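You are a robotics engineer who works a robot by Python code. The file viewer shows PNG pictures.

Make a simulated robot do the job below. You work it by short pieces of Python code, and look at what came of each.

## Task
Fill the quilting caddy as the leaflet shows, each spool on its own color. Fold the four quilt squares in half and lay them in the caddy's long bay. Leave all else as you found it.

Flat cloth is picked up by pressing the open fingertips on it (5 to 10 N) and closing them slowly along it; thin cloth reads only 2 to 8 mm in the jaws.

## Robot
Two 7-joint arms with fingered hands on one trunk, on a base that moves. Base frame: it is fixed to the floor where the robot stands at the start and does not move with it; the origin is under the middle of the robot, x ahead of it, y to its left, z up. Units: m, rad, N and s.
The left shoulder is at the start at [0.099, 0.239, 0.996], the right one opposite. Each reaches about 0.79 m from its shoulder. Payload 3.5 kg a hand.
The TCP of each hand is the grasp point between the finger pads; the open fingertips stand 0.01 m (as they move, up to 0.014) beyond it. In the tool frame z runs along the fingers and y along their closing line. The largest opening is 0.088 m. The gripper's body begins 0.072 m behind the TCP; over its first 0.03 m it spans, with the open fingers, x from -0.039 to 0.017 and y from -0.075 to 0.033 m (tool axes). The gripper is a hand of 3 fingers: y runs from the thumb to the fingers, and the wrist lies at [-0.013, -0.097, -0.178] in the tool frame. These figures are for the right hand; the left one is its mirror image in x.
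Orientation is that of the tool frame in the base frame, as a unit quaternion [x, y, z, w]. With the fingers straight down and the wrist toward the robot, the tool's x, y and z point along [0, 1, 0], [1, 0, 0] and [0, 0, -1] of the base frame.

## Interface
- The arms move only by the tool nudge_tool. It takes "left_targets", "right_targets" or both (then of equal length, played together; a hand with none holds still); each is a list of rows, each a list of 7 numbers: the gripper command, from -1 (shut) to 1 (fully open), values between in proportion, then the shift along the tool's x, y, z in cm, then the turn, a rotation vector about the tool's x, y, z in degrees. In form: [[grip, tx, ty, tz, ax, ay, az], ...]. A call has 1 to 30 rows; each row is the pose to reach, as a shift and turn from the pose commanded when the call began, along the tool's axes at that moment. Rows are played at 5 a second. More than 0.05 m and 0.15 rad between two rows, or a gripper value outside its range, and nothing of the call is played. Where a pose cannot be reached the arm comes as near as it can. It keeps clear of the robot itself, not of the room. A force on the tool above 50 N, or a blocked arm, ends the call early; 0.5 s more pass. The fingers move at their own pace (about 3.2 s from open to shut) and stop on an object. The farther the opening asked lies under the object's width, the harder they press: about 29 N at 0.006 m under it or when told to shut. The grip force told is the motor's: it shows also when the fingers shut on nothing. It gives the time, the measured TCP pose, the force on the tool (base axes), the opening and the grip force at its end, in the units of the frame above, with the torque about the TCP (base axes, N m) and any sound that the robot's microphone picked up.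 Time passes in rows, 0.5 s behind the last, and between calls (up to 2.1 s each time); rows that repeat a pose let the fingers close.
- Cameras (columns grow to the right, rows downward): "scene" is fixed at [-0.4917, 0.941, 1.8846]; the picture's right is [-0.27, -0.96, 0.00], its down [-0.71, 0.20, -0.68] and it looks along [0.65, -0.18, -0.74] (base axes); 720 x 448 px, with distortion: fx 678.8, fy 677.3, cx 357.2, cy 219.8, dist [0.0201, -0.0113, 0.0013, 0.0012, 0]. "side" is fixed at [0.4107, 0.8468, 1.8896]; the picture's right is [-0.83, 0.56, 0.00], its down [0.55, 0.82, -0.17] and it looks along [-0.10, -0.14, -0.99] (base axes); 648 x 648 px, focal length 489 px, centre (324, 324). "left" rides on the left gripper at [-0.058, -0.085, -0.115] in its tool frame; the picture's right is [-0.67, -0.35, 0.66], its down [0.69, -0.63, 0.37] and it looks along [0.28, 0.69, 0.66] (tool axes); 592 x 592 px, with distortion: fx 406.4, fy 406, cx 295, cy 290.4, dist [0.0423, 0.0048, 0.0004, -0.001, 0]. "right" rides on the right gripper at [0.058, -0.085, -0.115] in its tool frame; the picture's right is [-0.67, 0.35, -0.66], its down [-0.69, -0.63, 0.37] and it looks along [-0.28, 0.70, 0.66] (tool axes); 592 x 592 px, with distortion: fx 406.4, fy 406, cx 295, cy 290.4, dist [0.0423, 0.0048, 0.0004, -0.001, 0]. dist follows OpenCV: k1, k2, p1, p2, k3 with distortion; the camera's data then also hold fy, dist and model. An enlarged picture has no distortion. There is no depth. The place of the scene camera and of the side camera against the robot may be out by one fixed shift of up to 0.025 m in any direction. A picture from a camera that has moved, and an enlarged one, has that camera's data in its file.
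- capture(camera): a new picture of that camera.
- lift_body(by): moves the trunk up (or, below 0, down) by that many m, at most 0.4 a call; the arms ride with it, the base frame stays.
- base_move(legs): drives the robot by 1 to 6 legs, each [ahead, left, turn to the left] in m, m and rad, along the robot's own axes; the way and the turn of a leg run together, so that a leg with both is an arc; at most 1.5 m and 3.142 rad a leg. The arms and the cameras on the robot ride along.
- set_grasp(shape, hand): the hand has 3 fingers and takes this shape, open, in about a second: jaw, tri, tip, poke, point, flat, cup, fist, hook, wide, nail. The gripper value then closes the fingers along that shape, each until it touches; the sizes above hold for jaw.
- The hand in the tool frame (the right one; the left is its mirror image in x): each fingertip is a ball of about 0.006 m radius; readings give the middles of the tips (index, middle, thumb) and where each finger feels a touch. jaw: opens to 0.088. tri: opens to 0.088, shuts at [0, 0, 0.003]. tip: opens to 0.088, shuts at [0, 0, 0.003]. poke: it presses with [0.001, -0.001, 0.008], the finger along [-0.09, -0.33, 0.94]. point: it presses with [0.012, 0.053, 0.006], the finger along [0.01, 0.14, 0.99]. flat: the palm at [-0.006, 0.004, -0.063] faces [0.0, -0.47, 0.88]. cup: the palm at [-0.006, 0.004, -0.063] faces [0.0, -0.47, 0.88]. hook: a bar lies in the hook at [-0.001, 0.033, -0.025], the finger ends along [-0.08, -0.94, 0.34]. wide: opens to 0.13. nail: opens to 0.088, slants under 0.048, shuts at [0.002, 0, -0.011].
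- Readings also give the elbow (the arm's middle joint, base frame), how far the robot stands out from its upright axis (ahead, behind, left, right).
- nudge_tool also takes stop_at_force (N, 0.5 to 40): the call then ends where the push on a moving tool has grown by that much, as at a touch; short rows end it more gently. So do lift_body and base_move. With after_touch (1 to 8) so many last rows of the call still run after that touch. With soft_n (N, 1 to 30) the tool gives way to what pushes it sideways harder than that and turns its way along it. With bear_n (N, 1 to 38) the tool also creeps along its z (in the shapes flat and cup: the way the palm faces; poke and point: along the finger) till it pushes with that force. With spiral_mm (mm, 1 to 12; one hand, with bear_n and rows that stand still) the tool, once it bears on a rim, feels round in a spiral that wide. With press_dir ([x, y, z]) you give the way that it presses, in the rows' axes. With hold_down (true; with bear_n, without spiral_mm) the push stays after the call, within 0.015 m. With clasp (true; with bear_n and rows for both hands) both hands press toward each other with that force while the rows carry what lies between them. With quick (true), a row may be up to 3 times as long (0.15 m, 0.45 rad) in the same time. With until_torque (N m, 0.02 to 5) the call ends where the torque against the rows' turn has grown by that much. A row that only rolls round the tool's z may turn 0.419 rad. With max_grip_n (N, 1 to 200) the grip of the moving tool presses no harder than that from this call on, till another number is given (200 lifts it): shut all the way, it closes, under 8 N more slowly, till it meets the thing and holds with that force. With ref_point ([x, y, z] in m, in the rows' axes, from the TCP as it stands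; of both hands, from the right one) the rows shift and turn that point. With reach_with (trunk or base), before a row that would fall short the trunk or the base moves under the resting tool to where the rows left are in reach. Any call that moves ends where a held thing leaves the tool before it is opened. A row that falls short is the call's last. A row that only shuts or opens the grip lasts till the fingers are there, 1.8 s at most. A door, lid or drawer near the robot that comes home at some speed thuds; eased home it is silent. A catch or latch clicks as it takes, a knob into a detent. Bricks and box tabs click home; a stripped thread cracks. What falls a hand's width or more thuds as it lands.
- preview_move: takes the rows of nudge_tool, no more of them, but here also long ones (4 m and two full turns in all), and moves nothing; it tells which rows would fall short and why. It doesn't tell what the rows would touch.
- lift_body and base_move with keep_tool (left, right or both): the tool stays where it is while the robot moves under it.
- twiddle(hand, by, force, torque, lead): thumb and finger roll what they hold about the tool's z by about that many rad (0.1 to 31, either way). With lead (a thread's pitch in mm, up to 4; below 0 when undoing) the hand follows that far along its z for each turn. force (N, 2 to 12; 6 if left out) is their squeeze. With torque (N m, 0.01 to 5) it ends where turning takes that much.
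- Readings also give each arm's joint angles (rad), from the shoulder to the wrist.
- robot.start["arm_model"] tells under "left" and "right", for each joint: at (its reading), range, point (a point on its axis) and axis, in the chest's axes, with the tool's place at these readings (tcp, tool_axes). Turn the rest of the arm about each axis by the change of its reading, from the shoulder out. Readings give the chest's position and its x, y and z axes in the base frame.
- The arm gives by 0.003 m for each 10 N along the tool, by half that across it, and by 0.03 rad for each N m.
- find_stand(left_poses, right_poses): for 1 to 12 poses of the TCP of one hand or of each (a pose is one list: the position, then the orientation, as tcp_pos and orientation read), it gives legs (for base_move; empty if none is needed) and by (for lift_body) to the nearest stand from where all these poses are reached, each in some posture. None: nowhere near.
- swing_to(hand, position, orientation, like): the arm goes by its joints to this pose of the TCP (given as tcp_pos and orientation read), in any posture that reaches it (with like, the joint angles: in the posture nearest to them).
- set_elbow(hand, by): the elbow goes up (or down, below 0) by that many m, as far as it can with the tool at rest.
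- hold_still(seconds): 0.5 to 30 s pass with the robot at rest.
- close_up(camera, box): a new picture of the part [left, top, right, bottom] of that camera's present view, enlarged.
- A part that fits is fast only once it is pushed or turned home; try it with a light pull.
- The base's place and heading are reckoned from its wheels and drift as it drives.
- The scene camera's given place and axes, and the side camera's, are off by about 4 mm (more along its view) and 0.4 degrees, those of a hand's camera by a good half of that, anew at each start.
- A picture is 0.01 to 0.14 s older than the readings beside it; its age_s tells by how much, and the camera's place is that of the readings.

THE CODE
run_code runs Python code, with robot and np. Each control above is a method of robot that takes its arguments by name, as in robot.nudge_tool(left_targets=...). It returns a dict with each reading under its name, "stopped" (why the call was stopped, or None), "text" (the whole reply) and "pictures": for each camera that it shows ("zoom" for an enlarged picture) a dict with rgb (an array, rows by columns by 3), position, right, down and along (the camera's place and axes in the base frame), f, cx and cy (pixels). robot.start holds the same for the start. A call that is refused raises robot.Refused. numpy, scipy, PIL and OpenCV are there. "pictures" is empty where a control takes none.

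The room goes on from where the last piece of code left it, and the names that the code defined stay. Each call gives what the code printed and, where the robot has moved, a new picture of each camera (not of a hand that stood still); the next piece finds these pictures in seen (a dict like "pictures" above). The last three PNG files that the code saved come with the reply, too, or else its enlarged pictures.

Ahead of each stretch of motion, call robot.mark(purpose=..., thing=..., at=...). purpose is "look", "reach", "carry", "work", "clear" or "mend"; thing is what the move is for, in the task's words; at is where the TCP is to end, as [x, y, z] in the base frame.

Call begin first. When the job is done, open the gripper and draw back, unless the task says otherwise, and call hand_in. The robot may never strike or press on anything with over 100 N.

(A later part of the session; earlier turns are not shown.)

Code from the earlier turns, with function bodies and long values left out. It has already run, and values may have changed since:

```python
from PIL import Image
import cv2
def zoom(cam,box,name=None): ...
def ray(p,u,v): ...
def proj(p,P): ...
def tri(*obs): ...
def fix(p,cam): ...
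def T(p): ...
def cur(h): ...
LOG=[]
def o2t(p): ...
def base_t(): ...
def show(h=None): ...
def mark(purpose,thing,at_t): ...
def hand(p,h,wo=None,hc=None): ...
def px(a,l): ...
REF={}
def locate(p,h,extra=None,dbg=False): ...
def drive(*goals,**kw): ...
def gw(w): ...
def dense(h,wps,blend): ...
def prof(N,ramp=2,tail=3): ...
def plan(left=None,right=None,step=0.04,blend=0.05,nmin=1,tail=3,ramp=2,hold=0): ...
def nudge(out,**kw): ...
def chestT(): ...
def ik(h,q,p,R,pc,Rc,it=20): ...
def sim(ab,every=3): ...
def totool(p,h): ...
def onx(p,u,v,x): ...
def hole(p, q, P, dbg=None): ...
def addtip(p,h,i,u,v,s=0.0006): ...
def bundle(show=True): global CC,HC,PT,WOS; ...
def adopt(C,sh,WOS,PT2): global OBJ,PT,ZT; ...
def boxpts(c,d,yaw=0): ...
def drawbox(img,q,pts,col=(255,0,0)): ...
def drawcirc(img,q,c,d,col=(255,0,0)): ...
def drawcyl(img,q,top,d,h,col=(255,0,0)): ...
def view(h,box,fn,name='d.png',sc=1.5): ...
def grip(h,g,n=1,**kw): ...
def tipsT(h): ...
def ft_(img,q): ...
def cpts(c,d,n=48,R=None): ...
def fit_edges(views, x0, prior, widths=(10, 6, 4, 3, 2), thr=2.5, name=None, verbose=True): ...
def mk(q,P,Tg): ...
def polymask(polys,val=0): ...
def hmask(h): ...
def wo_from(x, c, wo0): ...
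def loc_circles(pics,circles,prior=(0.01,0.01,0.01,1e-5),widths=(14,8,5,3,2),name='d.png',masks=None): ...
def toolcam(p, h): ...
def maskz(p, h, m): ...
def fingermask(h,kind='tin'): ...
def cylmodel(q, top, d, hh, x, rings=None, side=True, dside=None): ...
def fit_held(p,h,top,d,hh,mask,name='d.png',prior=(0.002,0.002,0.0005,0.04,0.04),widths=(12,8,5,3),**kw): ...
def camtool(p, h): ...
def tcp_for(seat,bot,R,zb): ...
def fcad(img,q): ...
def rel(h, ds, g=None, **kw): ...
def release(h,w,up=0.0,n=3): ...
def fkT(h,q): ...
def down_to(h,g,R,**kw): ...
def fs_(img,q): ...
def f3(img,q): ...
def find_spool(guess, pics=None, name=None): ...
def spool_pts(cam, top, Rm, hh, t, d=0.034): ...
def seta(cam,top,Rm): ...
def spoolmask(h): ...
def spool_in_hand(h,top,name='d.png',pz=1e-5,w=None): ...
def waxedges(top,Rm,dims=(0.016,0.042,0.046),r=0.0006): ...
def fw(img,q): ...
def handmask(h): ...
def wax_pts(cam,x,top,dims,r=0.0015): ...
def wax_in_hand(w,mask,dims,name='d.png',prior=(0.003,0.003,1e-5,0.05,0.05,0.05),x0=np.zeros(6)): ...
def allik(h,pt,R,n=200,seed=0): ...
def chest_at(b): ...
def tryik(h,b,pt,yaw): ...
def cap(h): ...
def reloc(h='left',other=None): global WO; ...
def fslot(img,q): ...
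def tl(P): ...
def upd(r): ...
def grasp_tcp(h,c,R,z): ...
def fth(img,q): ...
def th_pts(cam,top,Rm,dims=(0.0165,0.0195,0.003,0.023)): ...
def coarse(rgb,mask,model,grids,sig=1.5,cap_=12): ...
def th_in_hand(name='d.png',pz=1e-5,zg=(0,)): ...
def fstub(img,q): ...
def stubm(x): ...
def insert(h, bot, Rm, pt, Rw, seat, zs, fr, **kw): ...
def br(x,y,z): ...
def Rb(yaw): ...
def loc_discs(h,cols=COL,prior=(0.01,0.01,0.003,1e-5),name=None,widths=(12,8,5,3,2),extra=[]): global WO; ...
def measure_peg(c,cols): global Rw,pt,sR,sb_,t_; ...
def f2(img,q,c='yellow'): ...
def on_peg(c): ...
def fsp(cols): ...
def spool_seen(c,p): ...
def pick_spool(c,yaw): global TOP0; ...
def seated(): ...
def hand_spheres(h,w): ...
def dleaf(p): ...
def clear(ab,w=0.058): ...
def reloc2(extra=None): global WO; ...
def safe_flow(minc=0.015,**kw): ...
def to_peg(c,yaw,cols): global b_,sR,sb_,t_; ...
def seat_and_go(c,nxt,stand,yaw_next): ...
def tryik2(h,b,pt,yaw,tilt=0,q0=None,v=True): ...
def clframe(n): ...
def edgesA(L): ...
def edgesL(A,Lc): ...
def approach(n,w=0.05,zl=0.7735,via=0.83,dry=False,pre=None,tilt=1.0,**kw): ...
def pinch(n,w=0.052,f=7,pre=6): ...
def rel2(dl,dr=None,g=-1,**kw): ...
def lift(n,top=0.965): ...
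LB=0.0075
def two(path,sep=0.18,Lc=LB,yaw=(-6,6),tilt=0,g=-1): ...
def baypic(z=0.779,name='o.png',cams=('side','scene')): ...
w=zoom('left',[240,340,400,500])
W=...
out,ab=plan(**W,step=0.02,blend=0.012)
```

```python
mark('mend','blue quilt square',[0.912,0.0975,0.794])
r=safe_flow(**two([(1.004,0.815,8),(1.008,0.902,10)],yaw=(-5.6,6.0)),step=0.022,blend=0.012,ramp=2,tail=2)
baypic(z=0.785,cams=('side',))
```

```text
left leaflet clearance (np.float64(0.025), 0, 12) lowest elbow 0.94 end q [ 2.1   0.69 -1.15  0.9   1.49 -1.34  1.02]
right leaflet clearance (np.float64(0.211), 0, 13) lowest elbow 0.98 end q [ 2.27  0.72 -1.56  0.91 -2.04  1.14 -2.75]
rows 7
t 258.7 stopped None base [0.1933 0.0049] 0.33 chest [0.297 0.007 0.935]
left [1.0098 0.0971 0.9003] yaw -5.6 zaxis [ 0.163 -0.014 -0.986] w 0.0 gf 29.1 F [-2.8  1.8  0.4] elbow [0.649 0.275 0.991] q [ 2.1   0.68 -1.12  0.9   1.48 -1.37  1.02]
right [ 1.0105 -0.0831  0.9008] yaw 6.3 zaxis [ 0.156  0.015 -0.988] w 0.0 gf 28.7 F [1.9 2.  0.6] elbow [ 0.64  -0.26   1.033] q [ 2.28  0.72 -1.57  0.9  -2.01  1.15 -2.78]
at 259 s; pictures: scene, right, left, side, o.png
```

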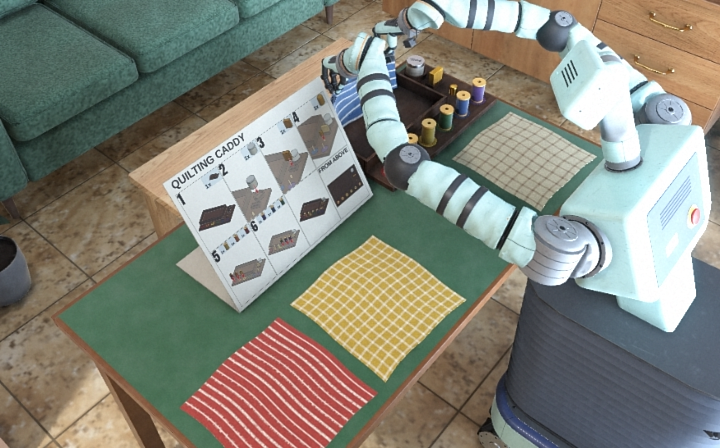

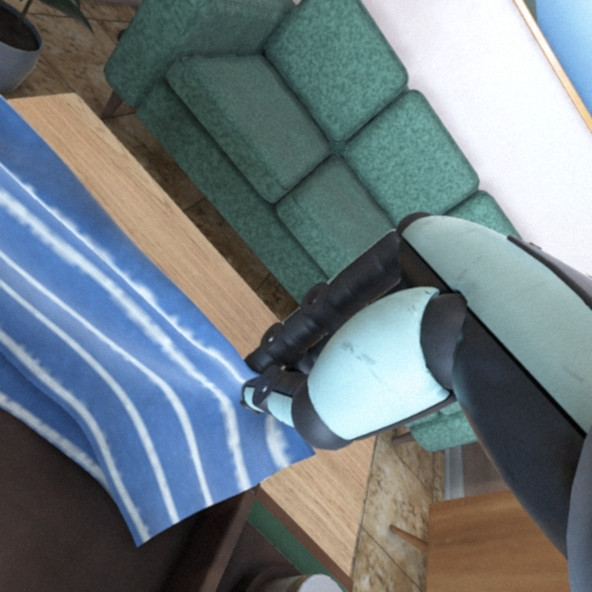

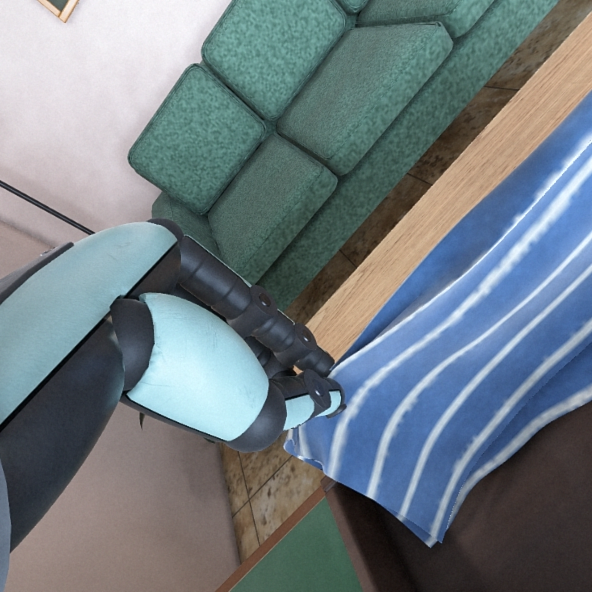

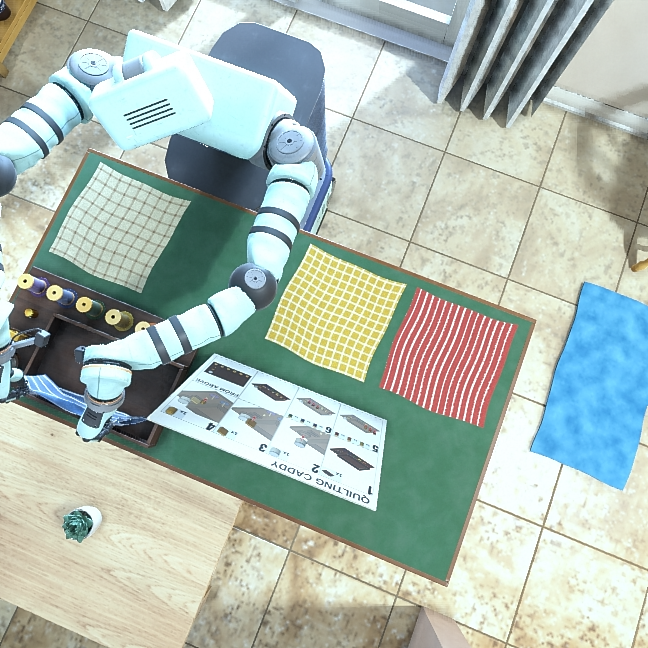

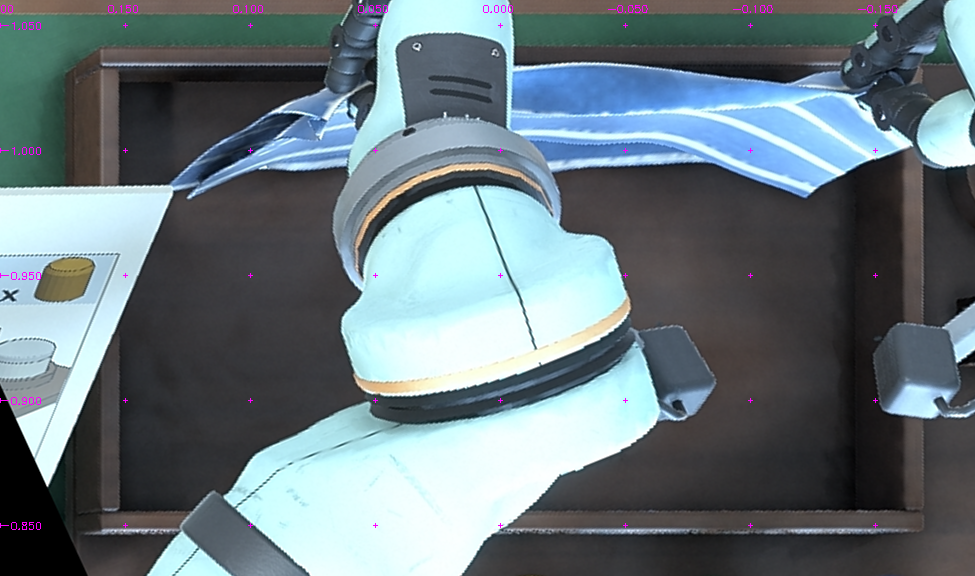

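```python
pl=cap('left');pr=cap('right');w=zoom('scene',[320,30,440,140]);wsc=fix(w,'scene');w2=zoom('side',[10,360,170,450])
Image.fromarray(np.hstack([pl['rgb'],pr['rgb']])).save('h.png');Image.fromarray(w['rgb']).save('s.png');Image.fromarray(w2['rgb']).save('s2.png')
```

```text
at 259 s; pictures: h.png, s.png, s2.png
```

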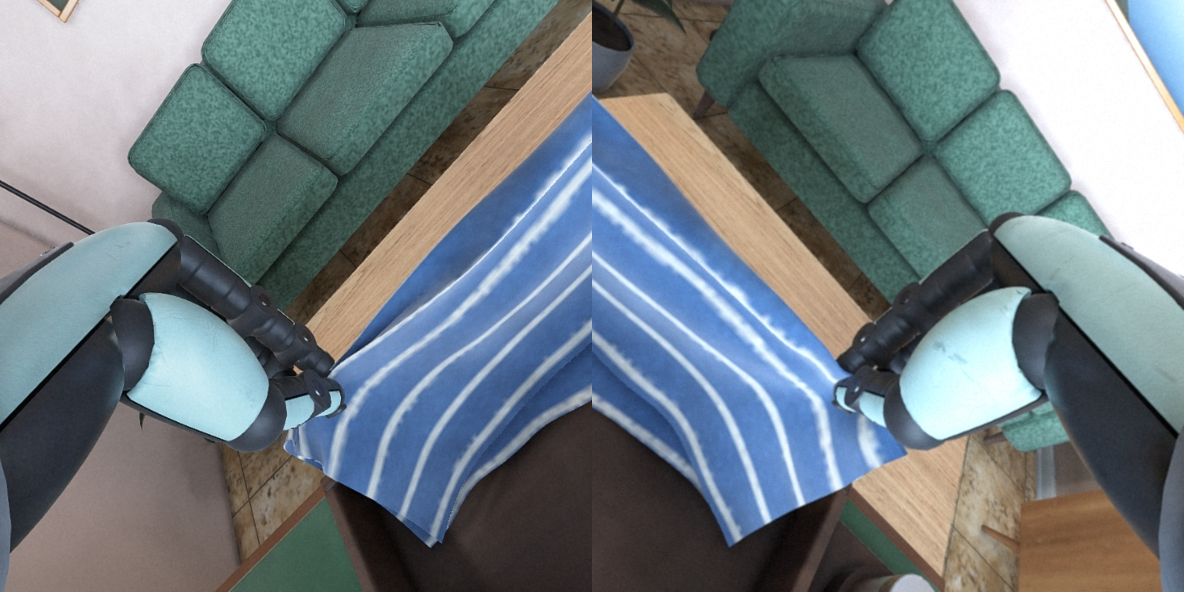

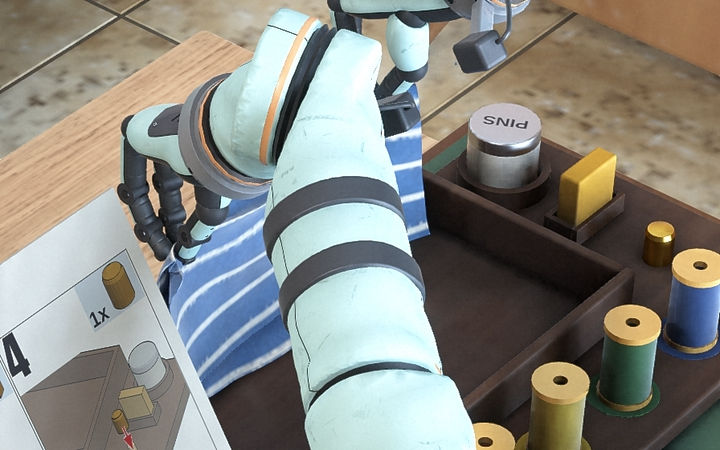

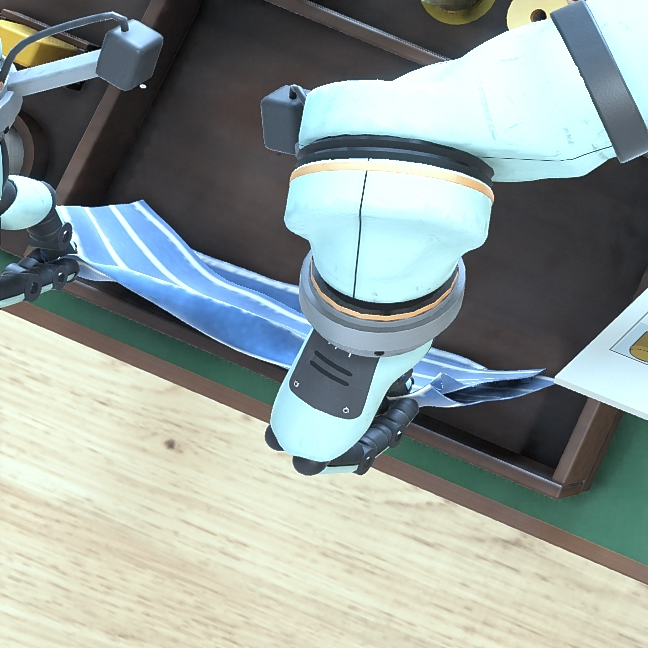

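```python
qs=fix(w2,'side');qr=hand(pr,'right');ql=hand(pl,'left')
def curve_tri(qa,pa,qb,pb,zs=np.arange(0.76,0.94,0.001)):
    # point pa in qa against polyline pb in qb
    o,d=ray(qa,*pa);best=None;pb=np.array(pb,float)
    for z in zs:
        P=o+d*(z-o[2])/d[2];uv=proj(qb,P)
        for a,b in zip(pb[:-1],pb[1:]):
            t=np.clip((uv-a)@(b-a)/((b-a)@(b-a)),0,1);e=np.linalg.norm(a+t*(b-a)-uv)
            if best is None or e<best[0]:best=(e,T(P))
    return best[1].round(4),round(best[0],1)
far_s=[(196,252),(215,259),(250,270),(298,285)]
near_s=[(143,201),(170,230),(200,259),(240,281),(298,305)]
for p in[(5,412),(40,438),(80,467)]:print('far hem',curve_tri(qr,p,qs,far_s))
for p in[(5,355),(40,388),(80,425),(100,470),(120,510)]:print('near hem',curve_tri(qr,p,qs,near_s))
P,e=tri((qr,137,546),(qs,143,201));print('right corner',T(P).round(4),e)
P,e=tri((ql,431,547),(qs,546,369));print('left near corner',T(P).round(4),e)
P,e=tri((ql,441,543),(qs,555,380));print('left far corner',T(P).round(4),e)
s5=[(130,274),(170,287),(220,310),(260,326),(300,340)];s6=[(130,287),(170,313),(220,340),(260,358),(290,368)]
for p in[(20,185),(80,245),(150,310)]:print('stripe5',curve_tri(qr,p,qs,s5))
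for p in[(20,115),(80,190),(150,268)]:print('top',curve_tri(qr,p,qs,s6))
Image.fromarray(cv2.resize(pr['rgb'][60:592,0:340],None,fx=2,fy=2,interpolation=cv2.INTER_CUBIC)).save('h.png')
```

```text
far hem (array([ 0.9931, -0.031 ,  0.777 ]), np.float64(0.1))
far hem (array([ 0.995 , -0.0507,  0.775 ]), np.float64(0.0))
far hem (array([ 0.9972, -0.0746,  0.774 ]), np.float64(0.1))
near hem (array([ 0.9972, -0.0134,  0.807 ]), np.float64(0.1))
near hem (array([ 0.9979, -0.0331,  0.804 ]), np.float64(0.2))
near hem (array([ 0.9956, -0.0565,  0.808 ]), np.float64(0.0))
near hem (array([ 0.997 , -0.0809,  0.786 ]), np.float64(0.1))
near hem (array([ 0.9892, -0.1004,  0.788 ]), np.float64(0.0))
right corner [ 0.9801 -0.1145  0.7964] [0.0002, 0.0002]
left near corner [0.9778 0.1308 0.8014] [0.001, 0.001]
left far corner [0.9835 0.1324 0.7841] [0.0014, 0.0014]
stripe5 (array([1.0003, 0.0171, 0.886 ]), np.float64(0.2))
stripe5 (array([ 1.0003, -0.0073,  0.886 ]), np.float64(0.6))
stripe5 (array([ 0.9995, -0.0376,  0.889 ]), np.float64(0.5))
top (array([1.0122, 0.0338, 0.895 ]), np.float64(0.4))
top (array([1.0133, 0.0077, 0.89  ]), np.float64(0.4))
top (array([ 1.0098, -0.0267,  0.892 ]), np.float64(0.4))
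at 259 s; pictures: h.png
```

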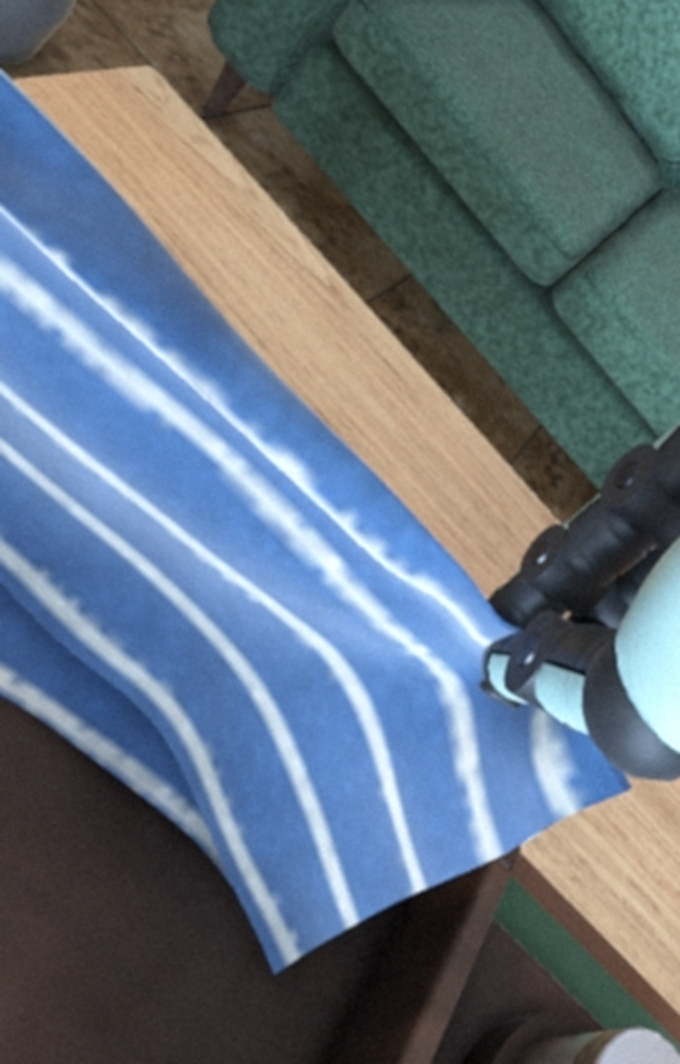

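```python
mark('mend','blue quilt square',[0.973,0.0975,0.792])
W=two([(1.002,0.909,8),(0.90,0.909,1),(0.888,0.907,0)],yaw=(-5.6,6.0))
r=safe_flow(**W,step=0.022,blend=0.008,ramp=2,tail=3)
W=two([(0.890,0.894,0),(0.903,0.872,0),(0.935,0.835,0),(0.973,0.792,0)],yaw=(-5.6,6.0))
r=safe_flow(**W,step=0.016,blend=0.012,ramp=2,tail=2)
baypic(cams=('side',))
```

```text
left leaflet clearance (np.float64(0.034), 0, 11) lowest elbow 0.99 end q [ 2.11  0.93 -1.15  1.47  1.77 -1.72  1.45]
right leaflet clearance (np.float64(0.217), 0, 13) lowest elbow 1.03 end q [ 2.4   0.98 -1.62  1.48 -2.04  1.39 -2.56]
rows 9
t 261.2 stopped None base [0.1933 0.0049] 0.33 chest [0.296 0.007 0.936]
left [0.887  0.0988 0.9065] yaw -5.8 zaxis [ 0.004 -0.003 -1.   ] w 0.0 gf 29.1 F [-2.2 -0.6  0.3] elbow [0.625 0.348 1.013] q [ 2.12  0.94 -1.16  1.48  1.78 -1.71  1.46]
right [ 0.8864 -0.0823  0.9064] yaw 5.7 zaxis [ 0.006 -0.001 -1.   ] w 0.0 gf 29.1 F [ 2.8  1.7 -0.2] elbow [ 0.604 -0.328  1.076] q [ 2.4   0.99 -1.62  1.5  -2.05  1.39 -2.54]
left leaflet clearance (np.float64(0.03), 11, 12) lowest elbow 0.94 end q [ 1.93  0.71 -1.18  1.06  1.5  -1.38  1.13]
right leaflet clearance (np.float64(0.21), 11, 13) lowest elbow 0.99 end q [ 2.14  0.75 -1.62  1.07 -2.04  1.14 -2.64]
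rows 12
t 264.5 stopped None base [0.1933 0.0049] 0.33 chest [0.296 0.007 0.936]
left [0.9736 0.0968 0.7923] yaw -5.9 zaxis [ 0.001 -0.002 -1.   ] w 0.0 gf 29.4 F [-3.1 -1.3  3. ] elbow [0.65  0.3   0.945] q [ 1.93  0.71 -1.16  1.07  1.5  -1.4   1.14]
right [ 0.9739 -0.0814  0.792 ] yaw 6.2 zaxis [-0.     0.004 -1.   ] w 0.0 gf 28.7 F [1.8 0.7 0.2] elbow [ 0.646 -0.281  0.997] q [ 2.14  0.76 -1.61  1.08 -2.03  1.13 -2.64]
at 264 s; pictures: scene, right, left, side, o.png
```

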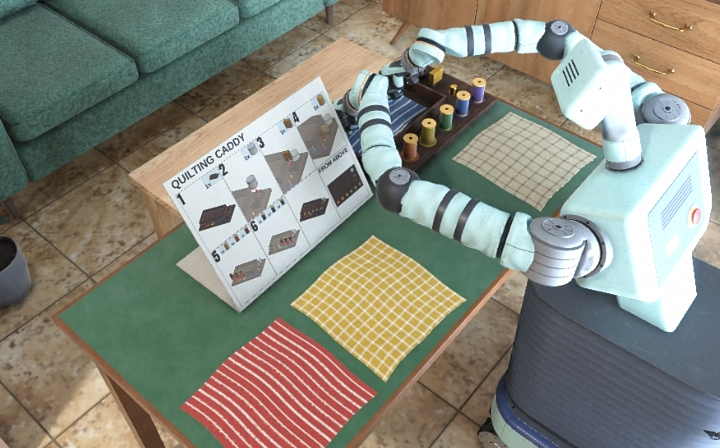

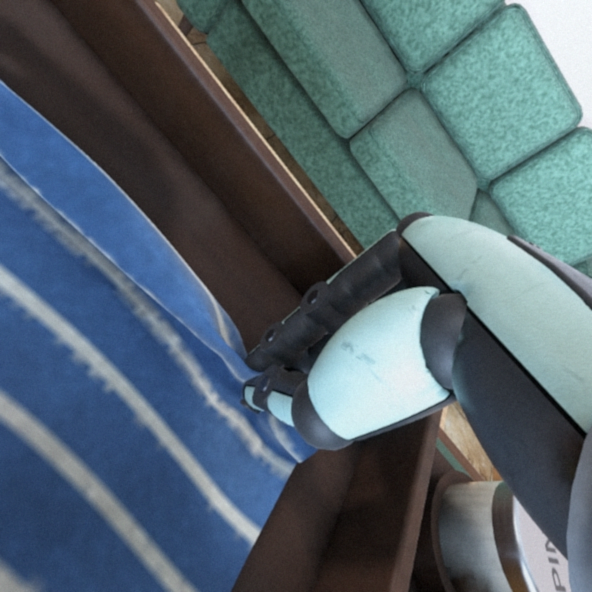

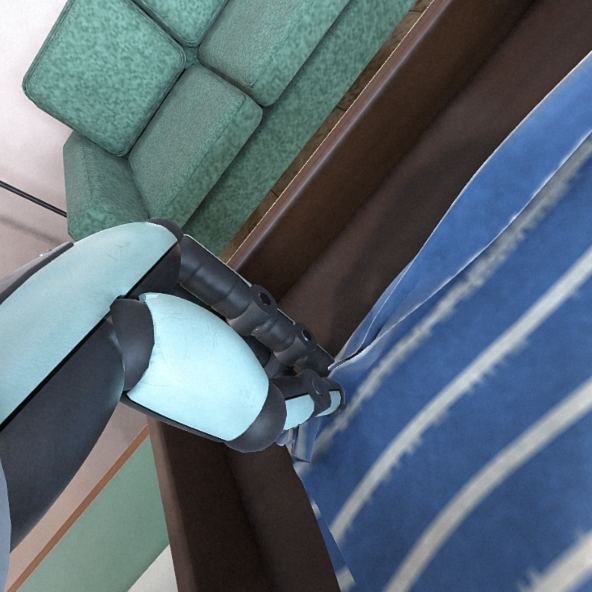

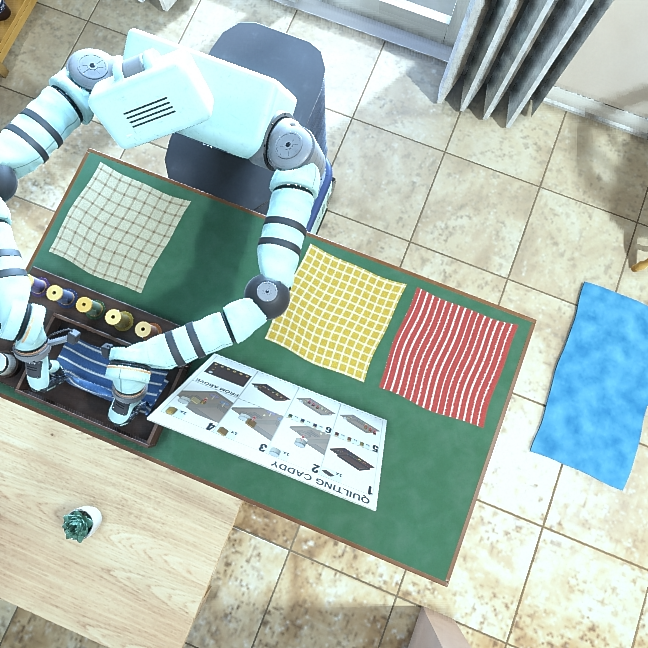

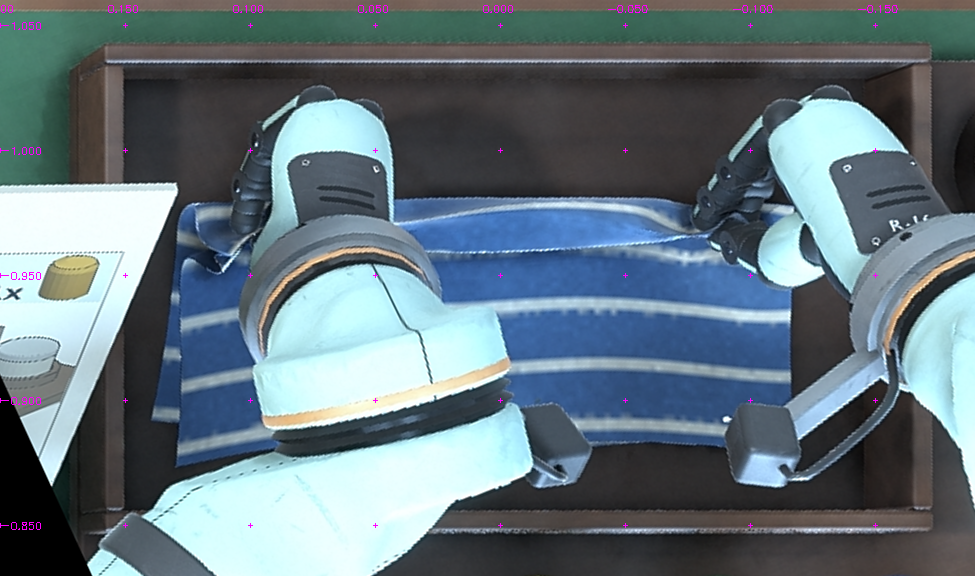

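```python
mark('clear','blue quilt square',[0.973,0.0975,0.792])
rows=[[gw(0.03),0,0,0,0,0,0]]*2
r=nudge({'left_targets':rows,'right_targets':rows});show();print({k:v for k,v in r.items() if 'touch' in k or 'fingertips' in k})
baypic(cams=('side',))
```

```text
t 265.8 stopped None base [0.1933 0.0049] 0.33 chest [0.296 0.007 0.936]
left [0.9739 0.0971 0.7918] yaw -5.8 zaxis [ 0.001 -0.002 -1.   ] w 0.0285 gf 0.1 F [-2.9  0.1  2.7] elbow [0.65  0.3   0.944] q [ 1.93  0.71 -1.17  1.08  1.5  -1.4   1.14]
right [ 0.9737 -0.0818  0.7916] yaw 6.2 zaxis [-0.     0.004 -1.   ] w 0.0316 gf 0.1 F [ 2.3  0.9 -0.4] elbow [ 0.646 -0.281  0.997] q [ 2.14  0.76 -1.61  1.09 -2.03  1.13 -2.63]
{'left_fingertips': [[-0.0048, 0.0209, 0.0036], [0.0097, 0.0206, 0.0029], [-0.0002, -0.022, 0.0026]], 'right_fingertips': [[0.0053, 0.0212, 0.0025], [-0.0089, 0.0211, 0.0027], [-0.0003, -0.0216, 0.0022]]}
at 266 s; pictures: scene, right, left, side, o.png
```

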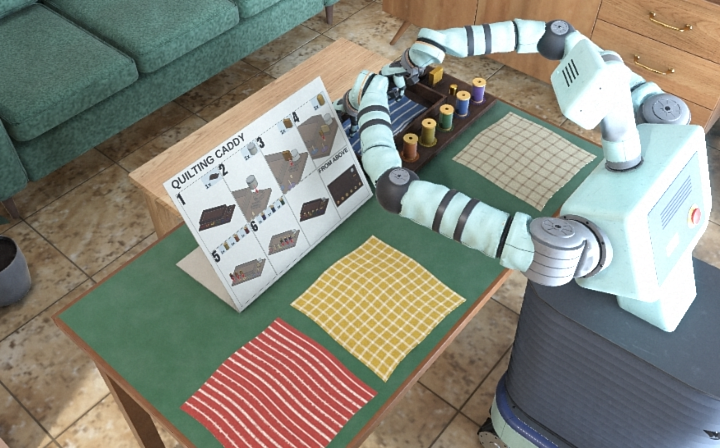

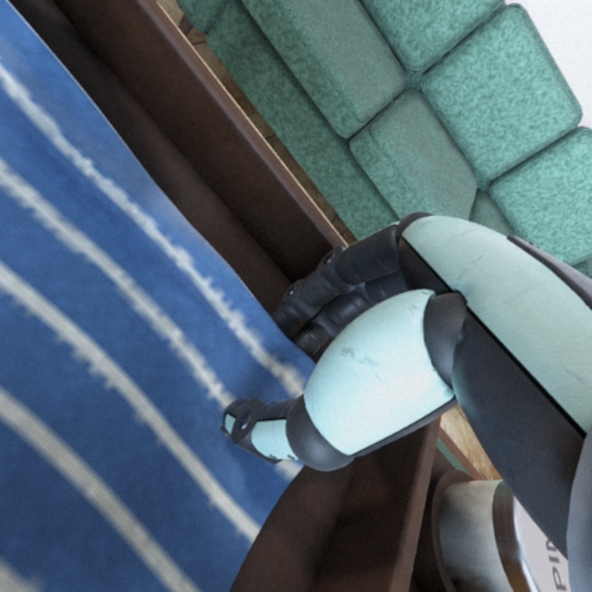

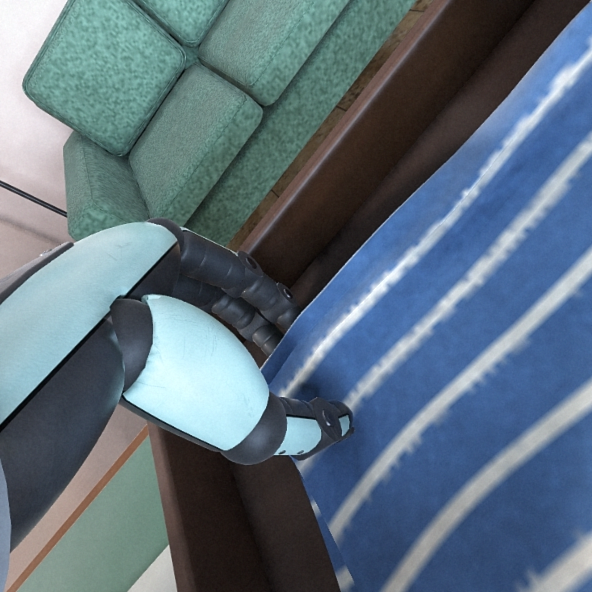

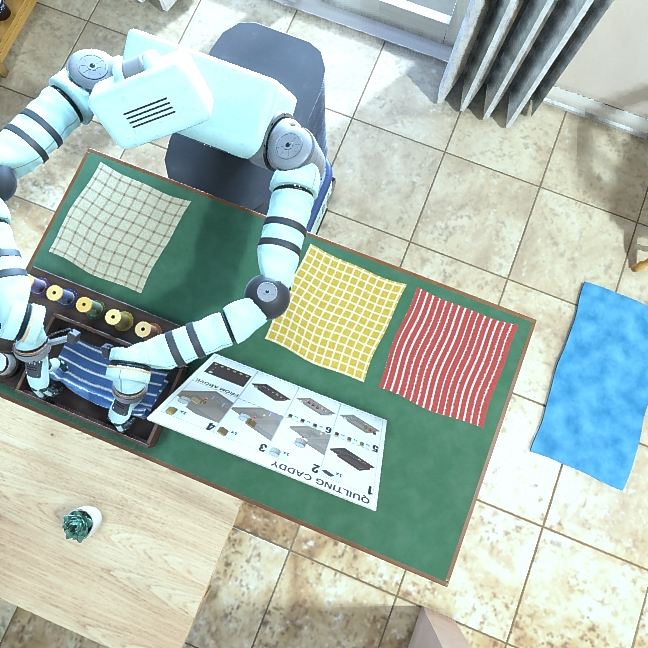

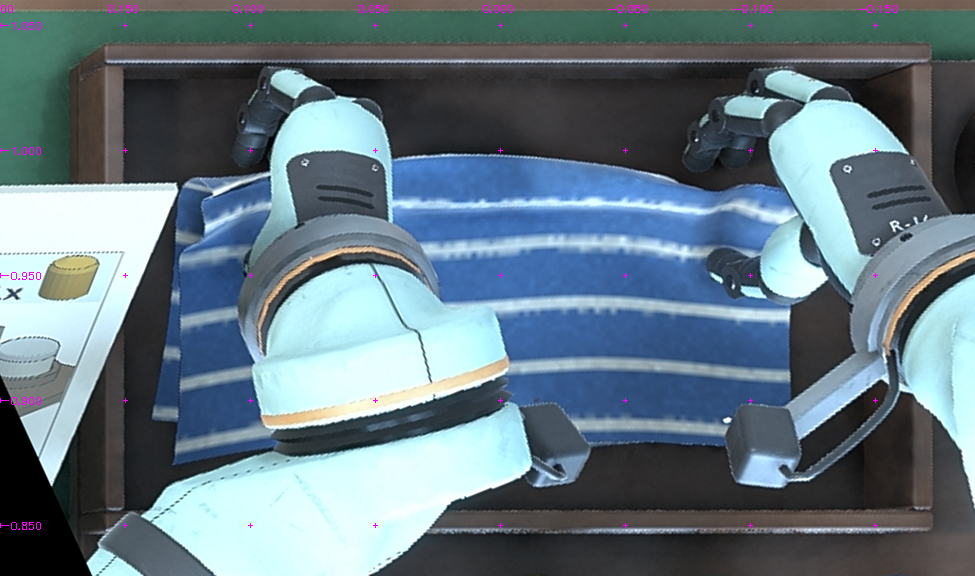

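```python
def withdraw(n,A=None,w=0.052,zend=0.85):
    b=base_t();A=b[0]+0.522 if A is None else A;p=o2t(cur('left')[0]);mark('clear',n+' quilt square',[A,LB+0.09,zend])
    W=two([(p[0],0.885,0,gw(0.03)),(0.78,0.885,1,gw(w)),(A,zend,1,gw(w))])
    return safe_flow(**W,step=0.04,blend=0.04)
r=withdraw('blue')
baypic()
```

```text
left leaflet clearance (np.float64(0.032), 0, 12) lowest elbow 0.95 end q [ 2.1   1.17 -1.23  2.28  1.81 -1.83  2.08]
right leaflet clearance (np.float64(0.211), 0, 13) lowest elbow 1.00 end q [ 2.46  1.2  -1.65  2.28 -2.29  1.52 -1.99]
rows 12
t 268.7 stopped None base [0.1933 0.0049] 0.33 chest [0.296 0.007 0.934]
left [0.7141 0.0967 0.8503] yaw -5.8 zaxis [ 0.016 -0.001 -1.   ] w 0.0534 gf 0.0 F [ 0.7 -0.4  0.3] elbow [0.59  0.406 1.027] q [ 2.15  1.17 -1.26  2.28  1.83 -1.82  2.09]
right [ 0.715  -0.0827  0.8509] yaw 5.7 zaxis [ 0.018 -0.003 -1.   ] w 0.0499 gf 0.2 F [2.9 1.9 0.1] elbow [ 0.568 -0.383  1.084] q [ 2.46  1.21 -1.63  2.29 -2.28  1.54 -2.01]
at 269 s; pictures: scene, right, left, side, o.png
```

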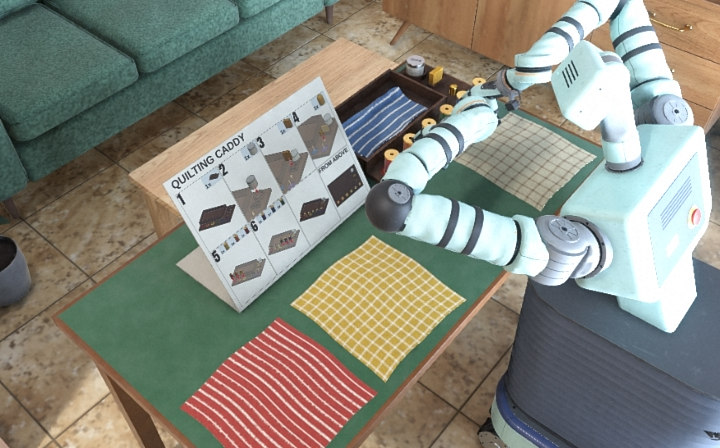

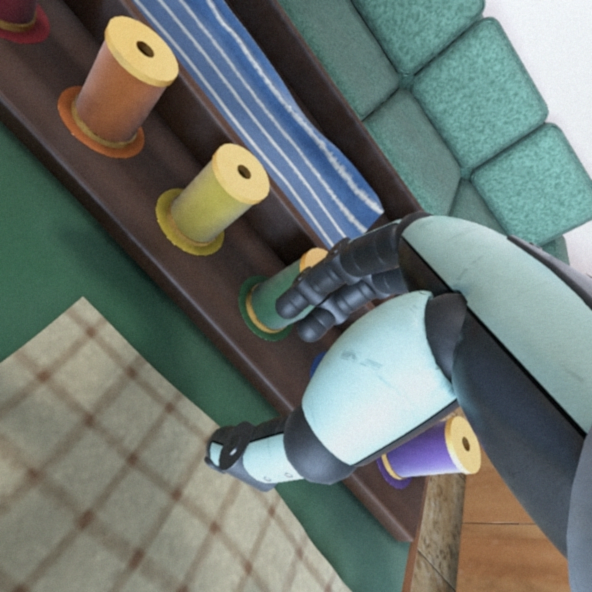

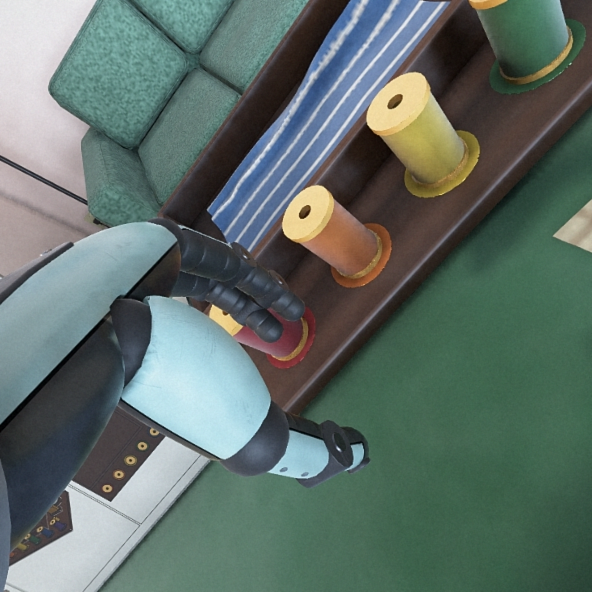

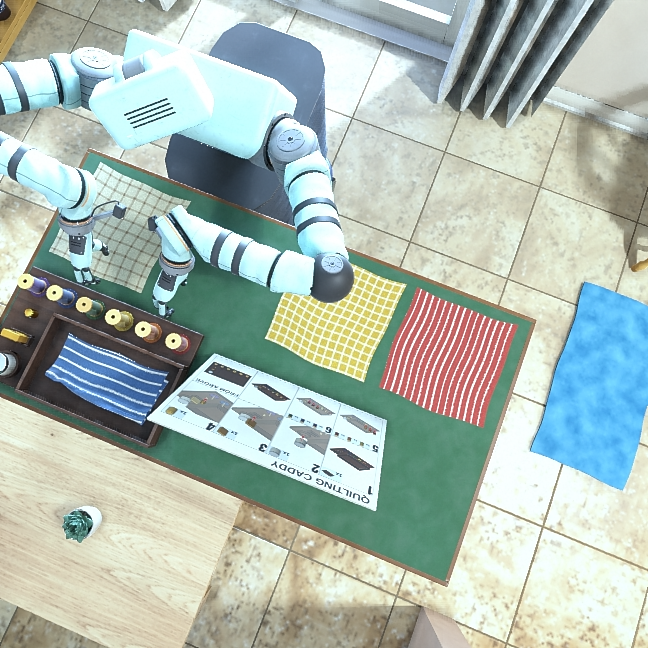

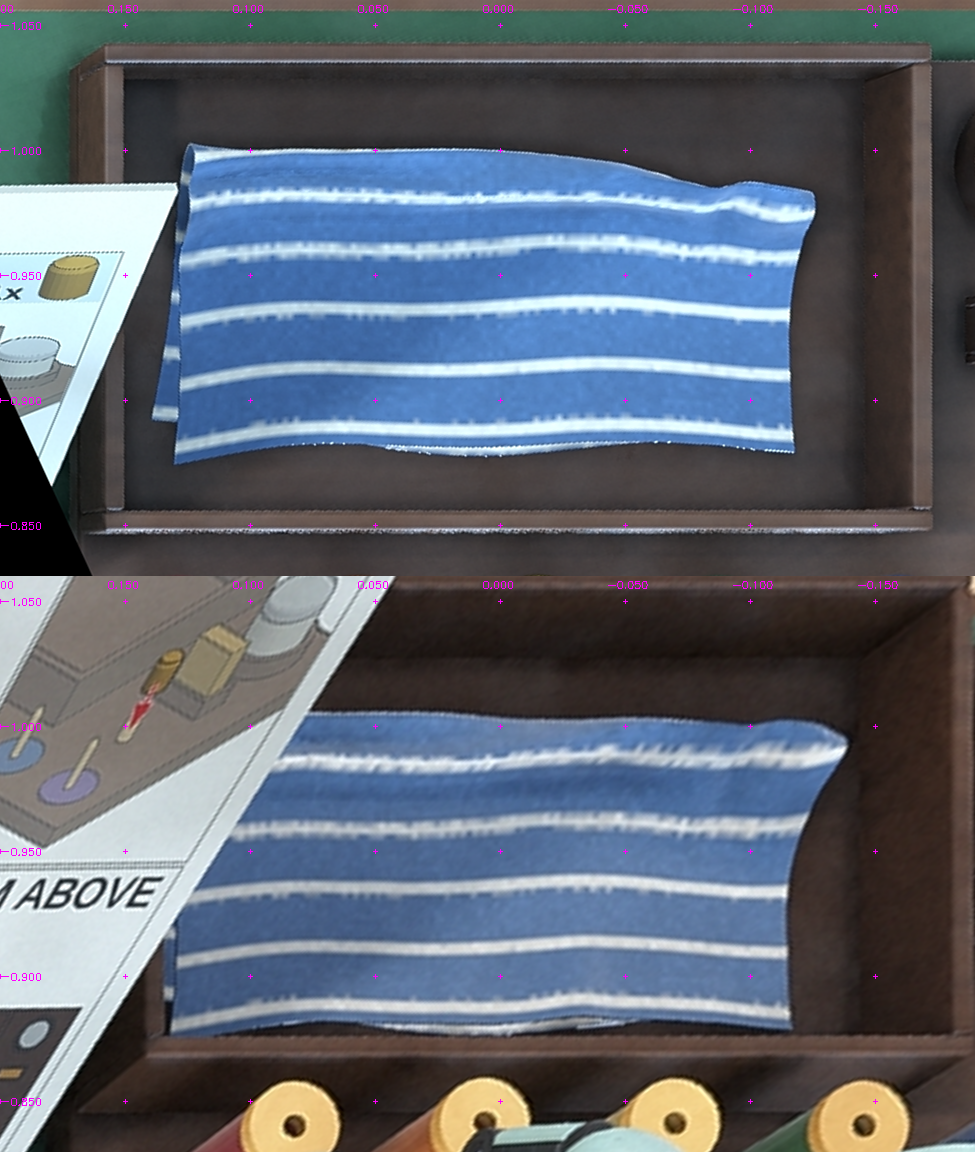

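```python
PIN={'beige':((0.6090,-0.044),(0.6000,-0.224)),'yellow':((0.6080,0.516),(0.6010,0.336)),'red':((0.6040,0.797),(0.6045,0.617))}
def only(*names):
    m=np.zeros(REF['cloth'][1].shape,bool)
    for n in names:
        c,u=clframe(n);x0,y0=px(0.745,c[1]+0.14);x1,y1=px(0.45,c[1]-0.14);m[int(y0):int(y1),max(0,int(x0)):int(x1)]=True
    return m
mark('reach','beige quilt square',[PIN['beige'][0][0],PIN['beige'][0][1],0.7735])
r=drive((0.082,-0.134,0))
reloc2(only('beige'))
```

```text
t 270.8 stopped None base [ 0.0763 -0.1324] 0.1 chest [ 0.183 -0.131  0.934]
left [ 0.602  -0.0449  0.8501] yaw -6.2 zaxis [ 0.014 -0.002 -1.   ] w 0.0534 gf 0.1 F [-0.7  0.9  0.5] elbow [0.48  0.265 1.026] q [ 2.15  1.17 -1.26  2.28  1.83 -1.82  2.09]
right [ 0.6013 -0.224   0.8502] yaw 5.5 zaxis [ 0.017 -0.004 -1.   ] w 0.0499 gf 0.0 F [2.9 0.8 0.6] elbow [ 0.453 -0.524  1.084] q [ 2.46  1.21 -1.63  2.29 -2.28  1.54 -2.01]
left corr 0.97 n 10345 at [ 0.655 -0.129] shift vs WO mm [-1.8 -2. ] dth deg -0.04
right corr 0.96 n 9652 at [ 0.659 -0.149] shift vs WO mm [-1.9 -2.2] dth deg 0.03
WO [ 0.0153 -0.0012  0.0491] [ 0.0745 -0.1339  0.0007]
at 271 s; pictures: scene, right, left, side
```

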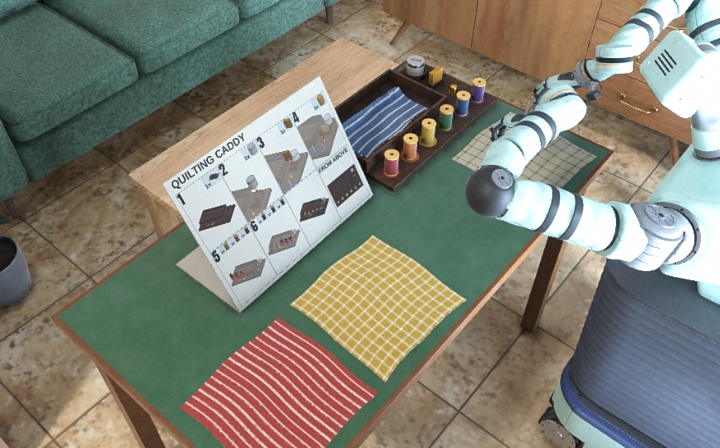

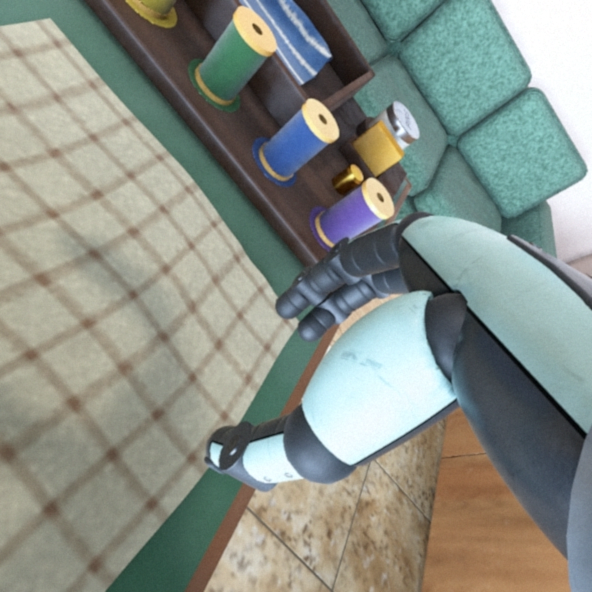

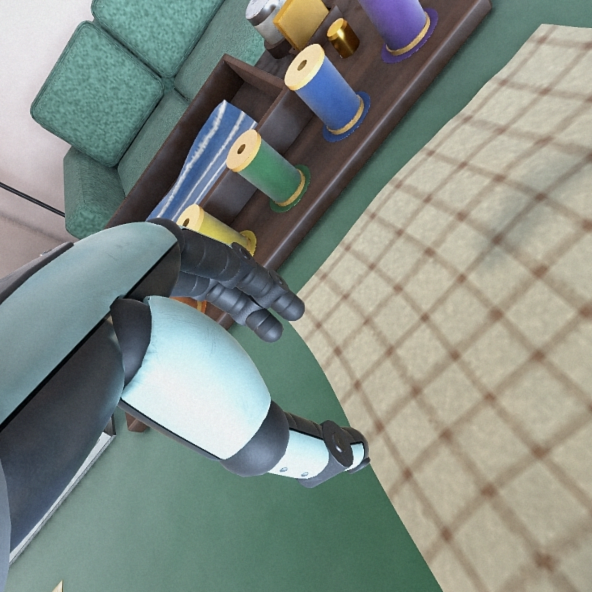

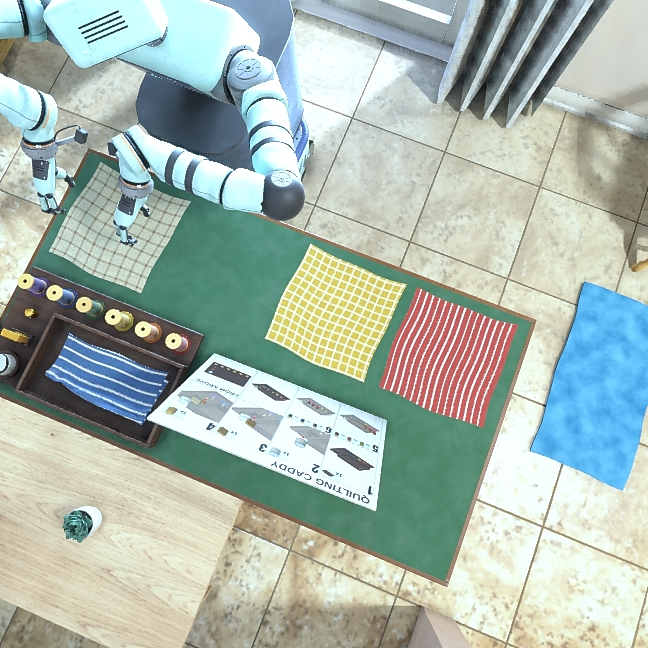

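```python
r=approach('beige',w=0.052,zl=0.7728,via=0.81,tilt=0.3,step=0.03,blend=0.03,tail=2,ramp=1)
_=locate(cap('left'),'left',only('beige'));_=locate(cap('right'),'right',only('beige'))
```

```text
left leaflet clearance (np.float64(0.268), 4, 6) lowest elbow 0.97 end q [ 1.92  1.15 -1.3   2.3   1.53 -1.71  2.03]
right leaflet clearance (np.float64(0.432), 4, 5) lowest elbow 1.05 end q [ 2.31  1.11 -1.73  2.31 -2.51  1.51 -1.8 ]
rows 5
t 272.1 stopped None base [ 0.0746 -0.1338] 0.04 chest [ 0.181 -0.133  0.934]
left [ 0.6086 -0.0442  0.773 ] yaw -8.8 zaxis [ 0.007 -0.001 -1.   ] w 0.0534 gf 0.1 F [0.1 0.4 1.3] elbow [0.488 0.269 0.975] q [ 1.94  1.14 -1.31  2.3   1.54 -1.72  2.05]
right [ 0.5997 -0.2243  0.7731] yaw 3.2 zaxis [ 0.007 -0.    -1.   ] w 0.0499 gf 0.1 F [2.7 1.2 1.4] elbow [ 0.478 -0.514  1.048] q [ 2.31  1.12 -1.72  2.33 -2.52  1.52 -1.81]
left corr 0.91 n 7936 at [ 0.651 -0.125] shift vs WO mm [0.3 0.1] dth deg 0.12
right corr 0.93 n 7524 at [ 0.653 -0.152] shift vs WO mm [-0.4  0.1] dth deg 0.05
at 272 s; pictures: scene, right, left, side
```

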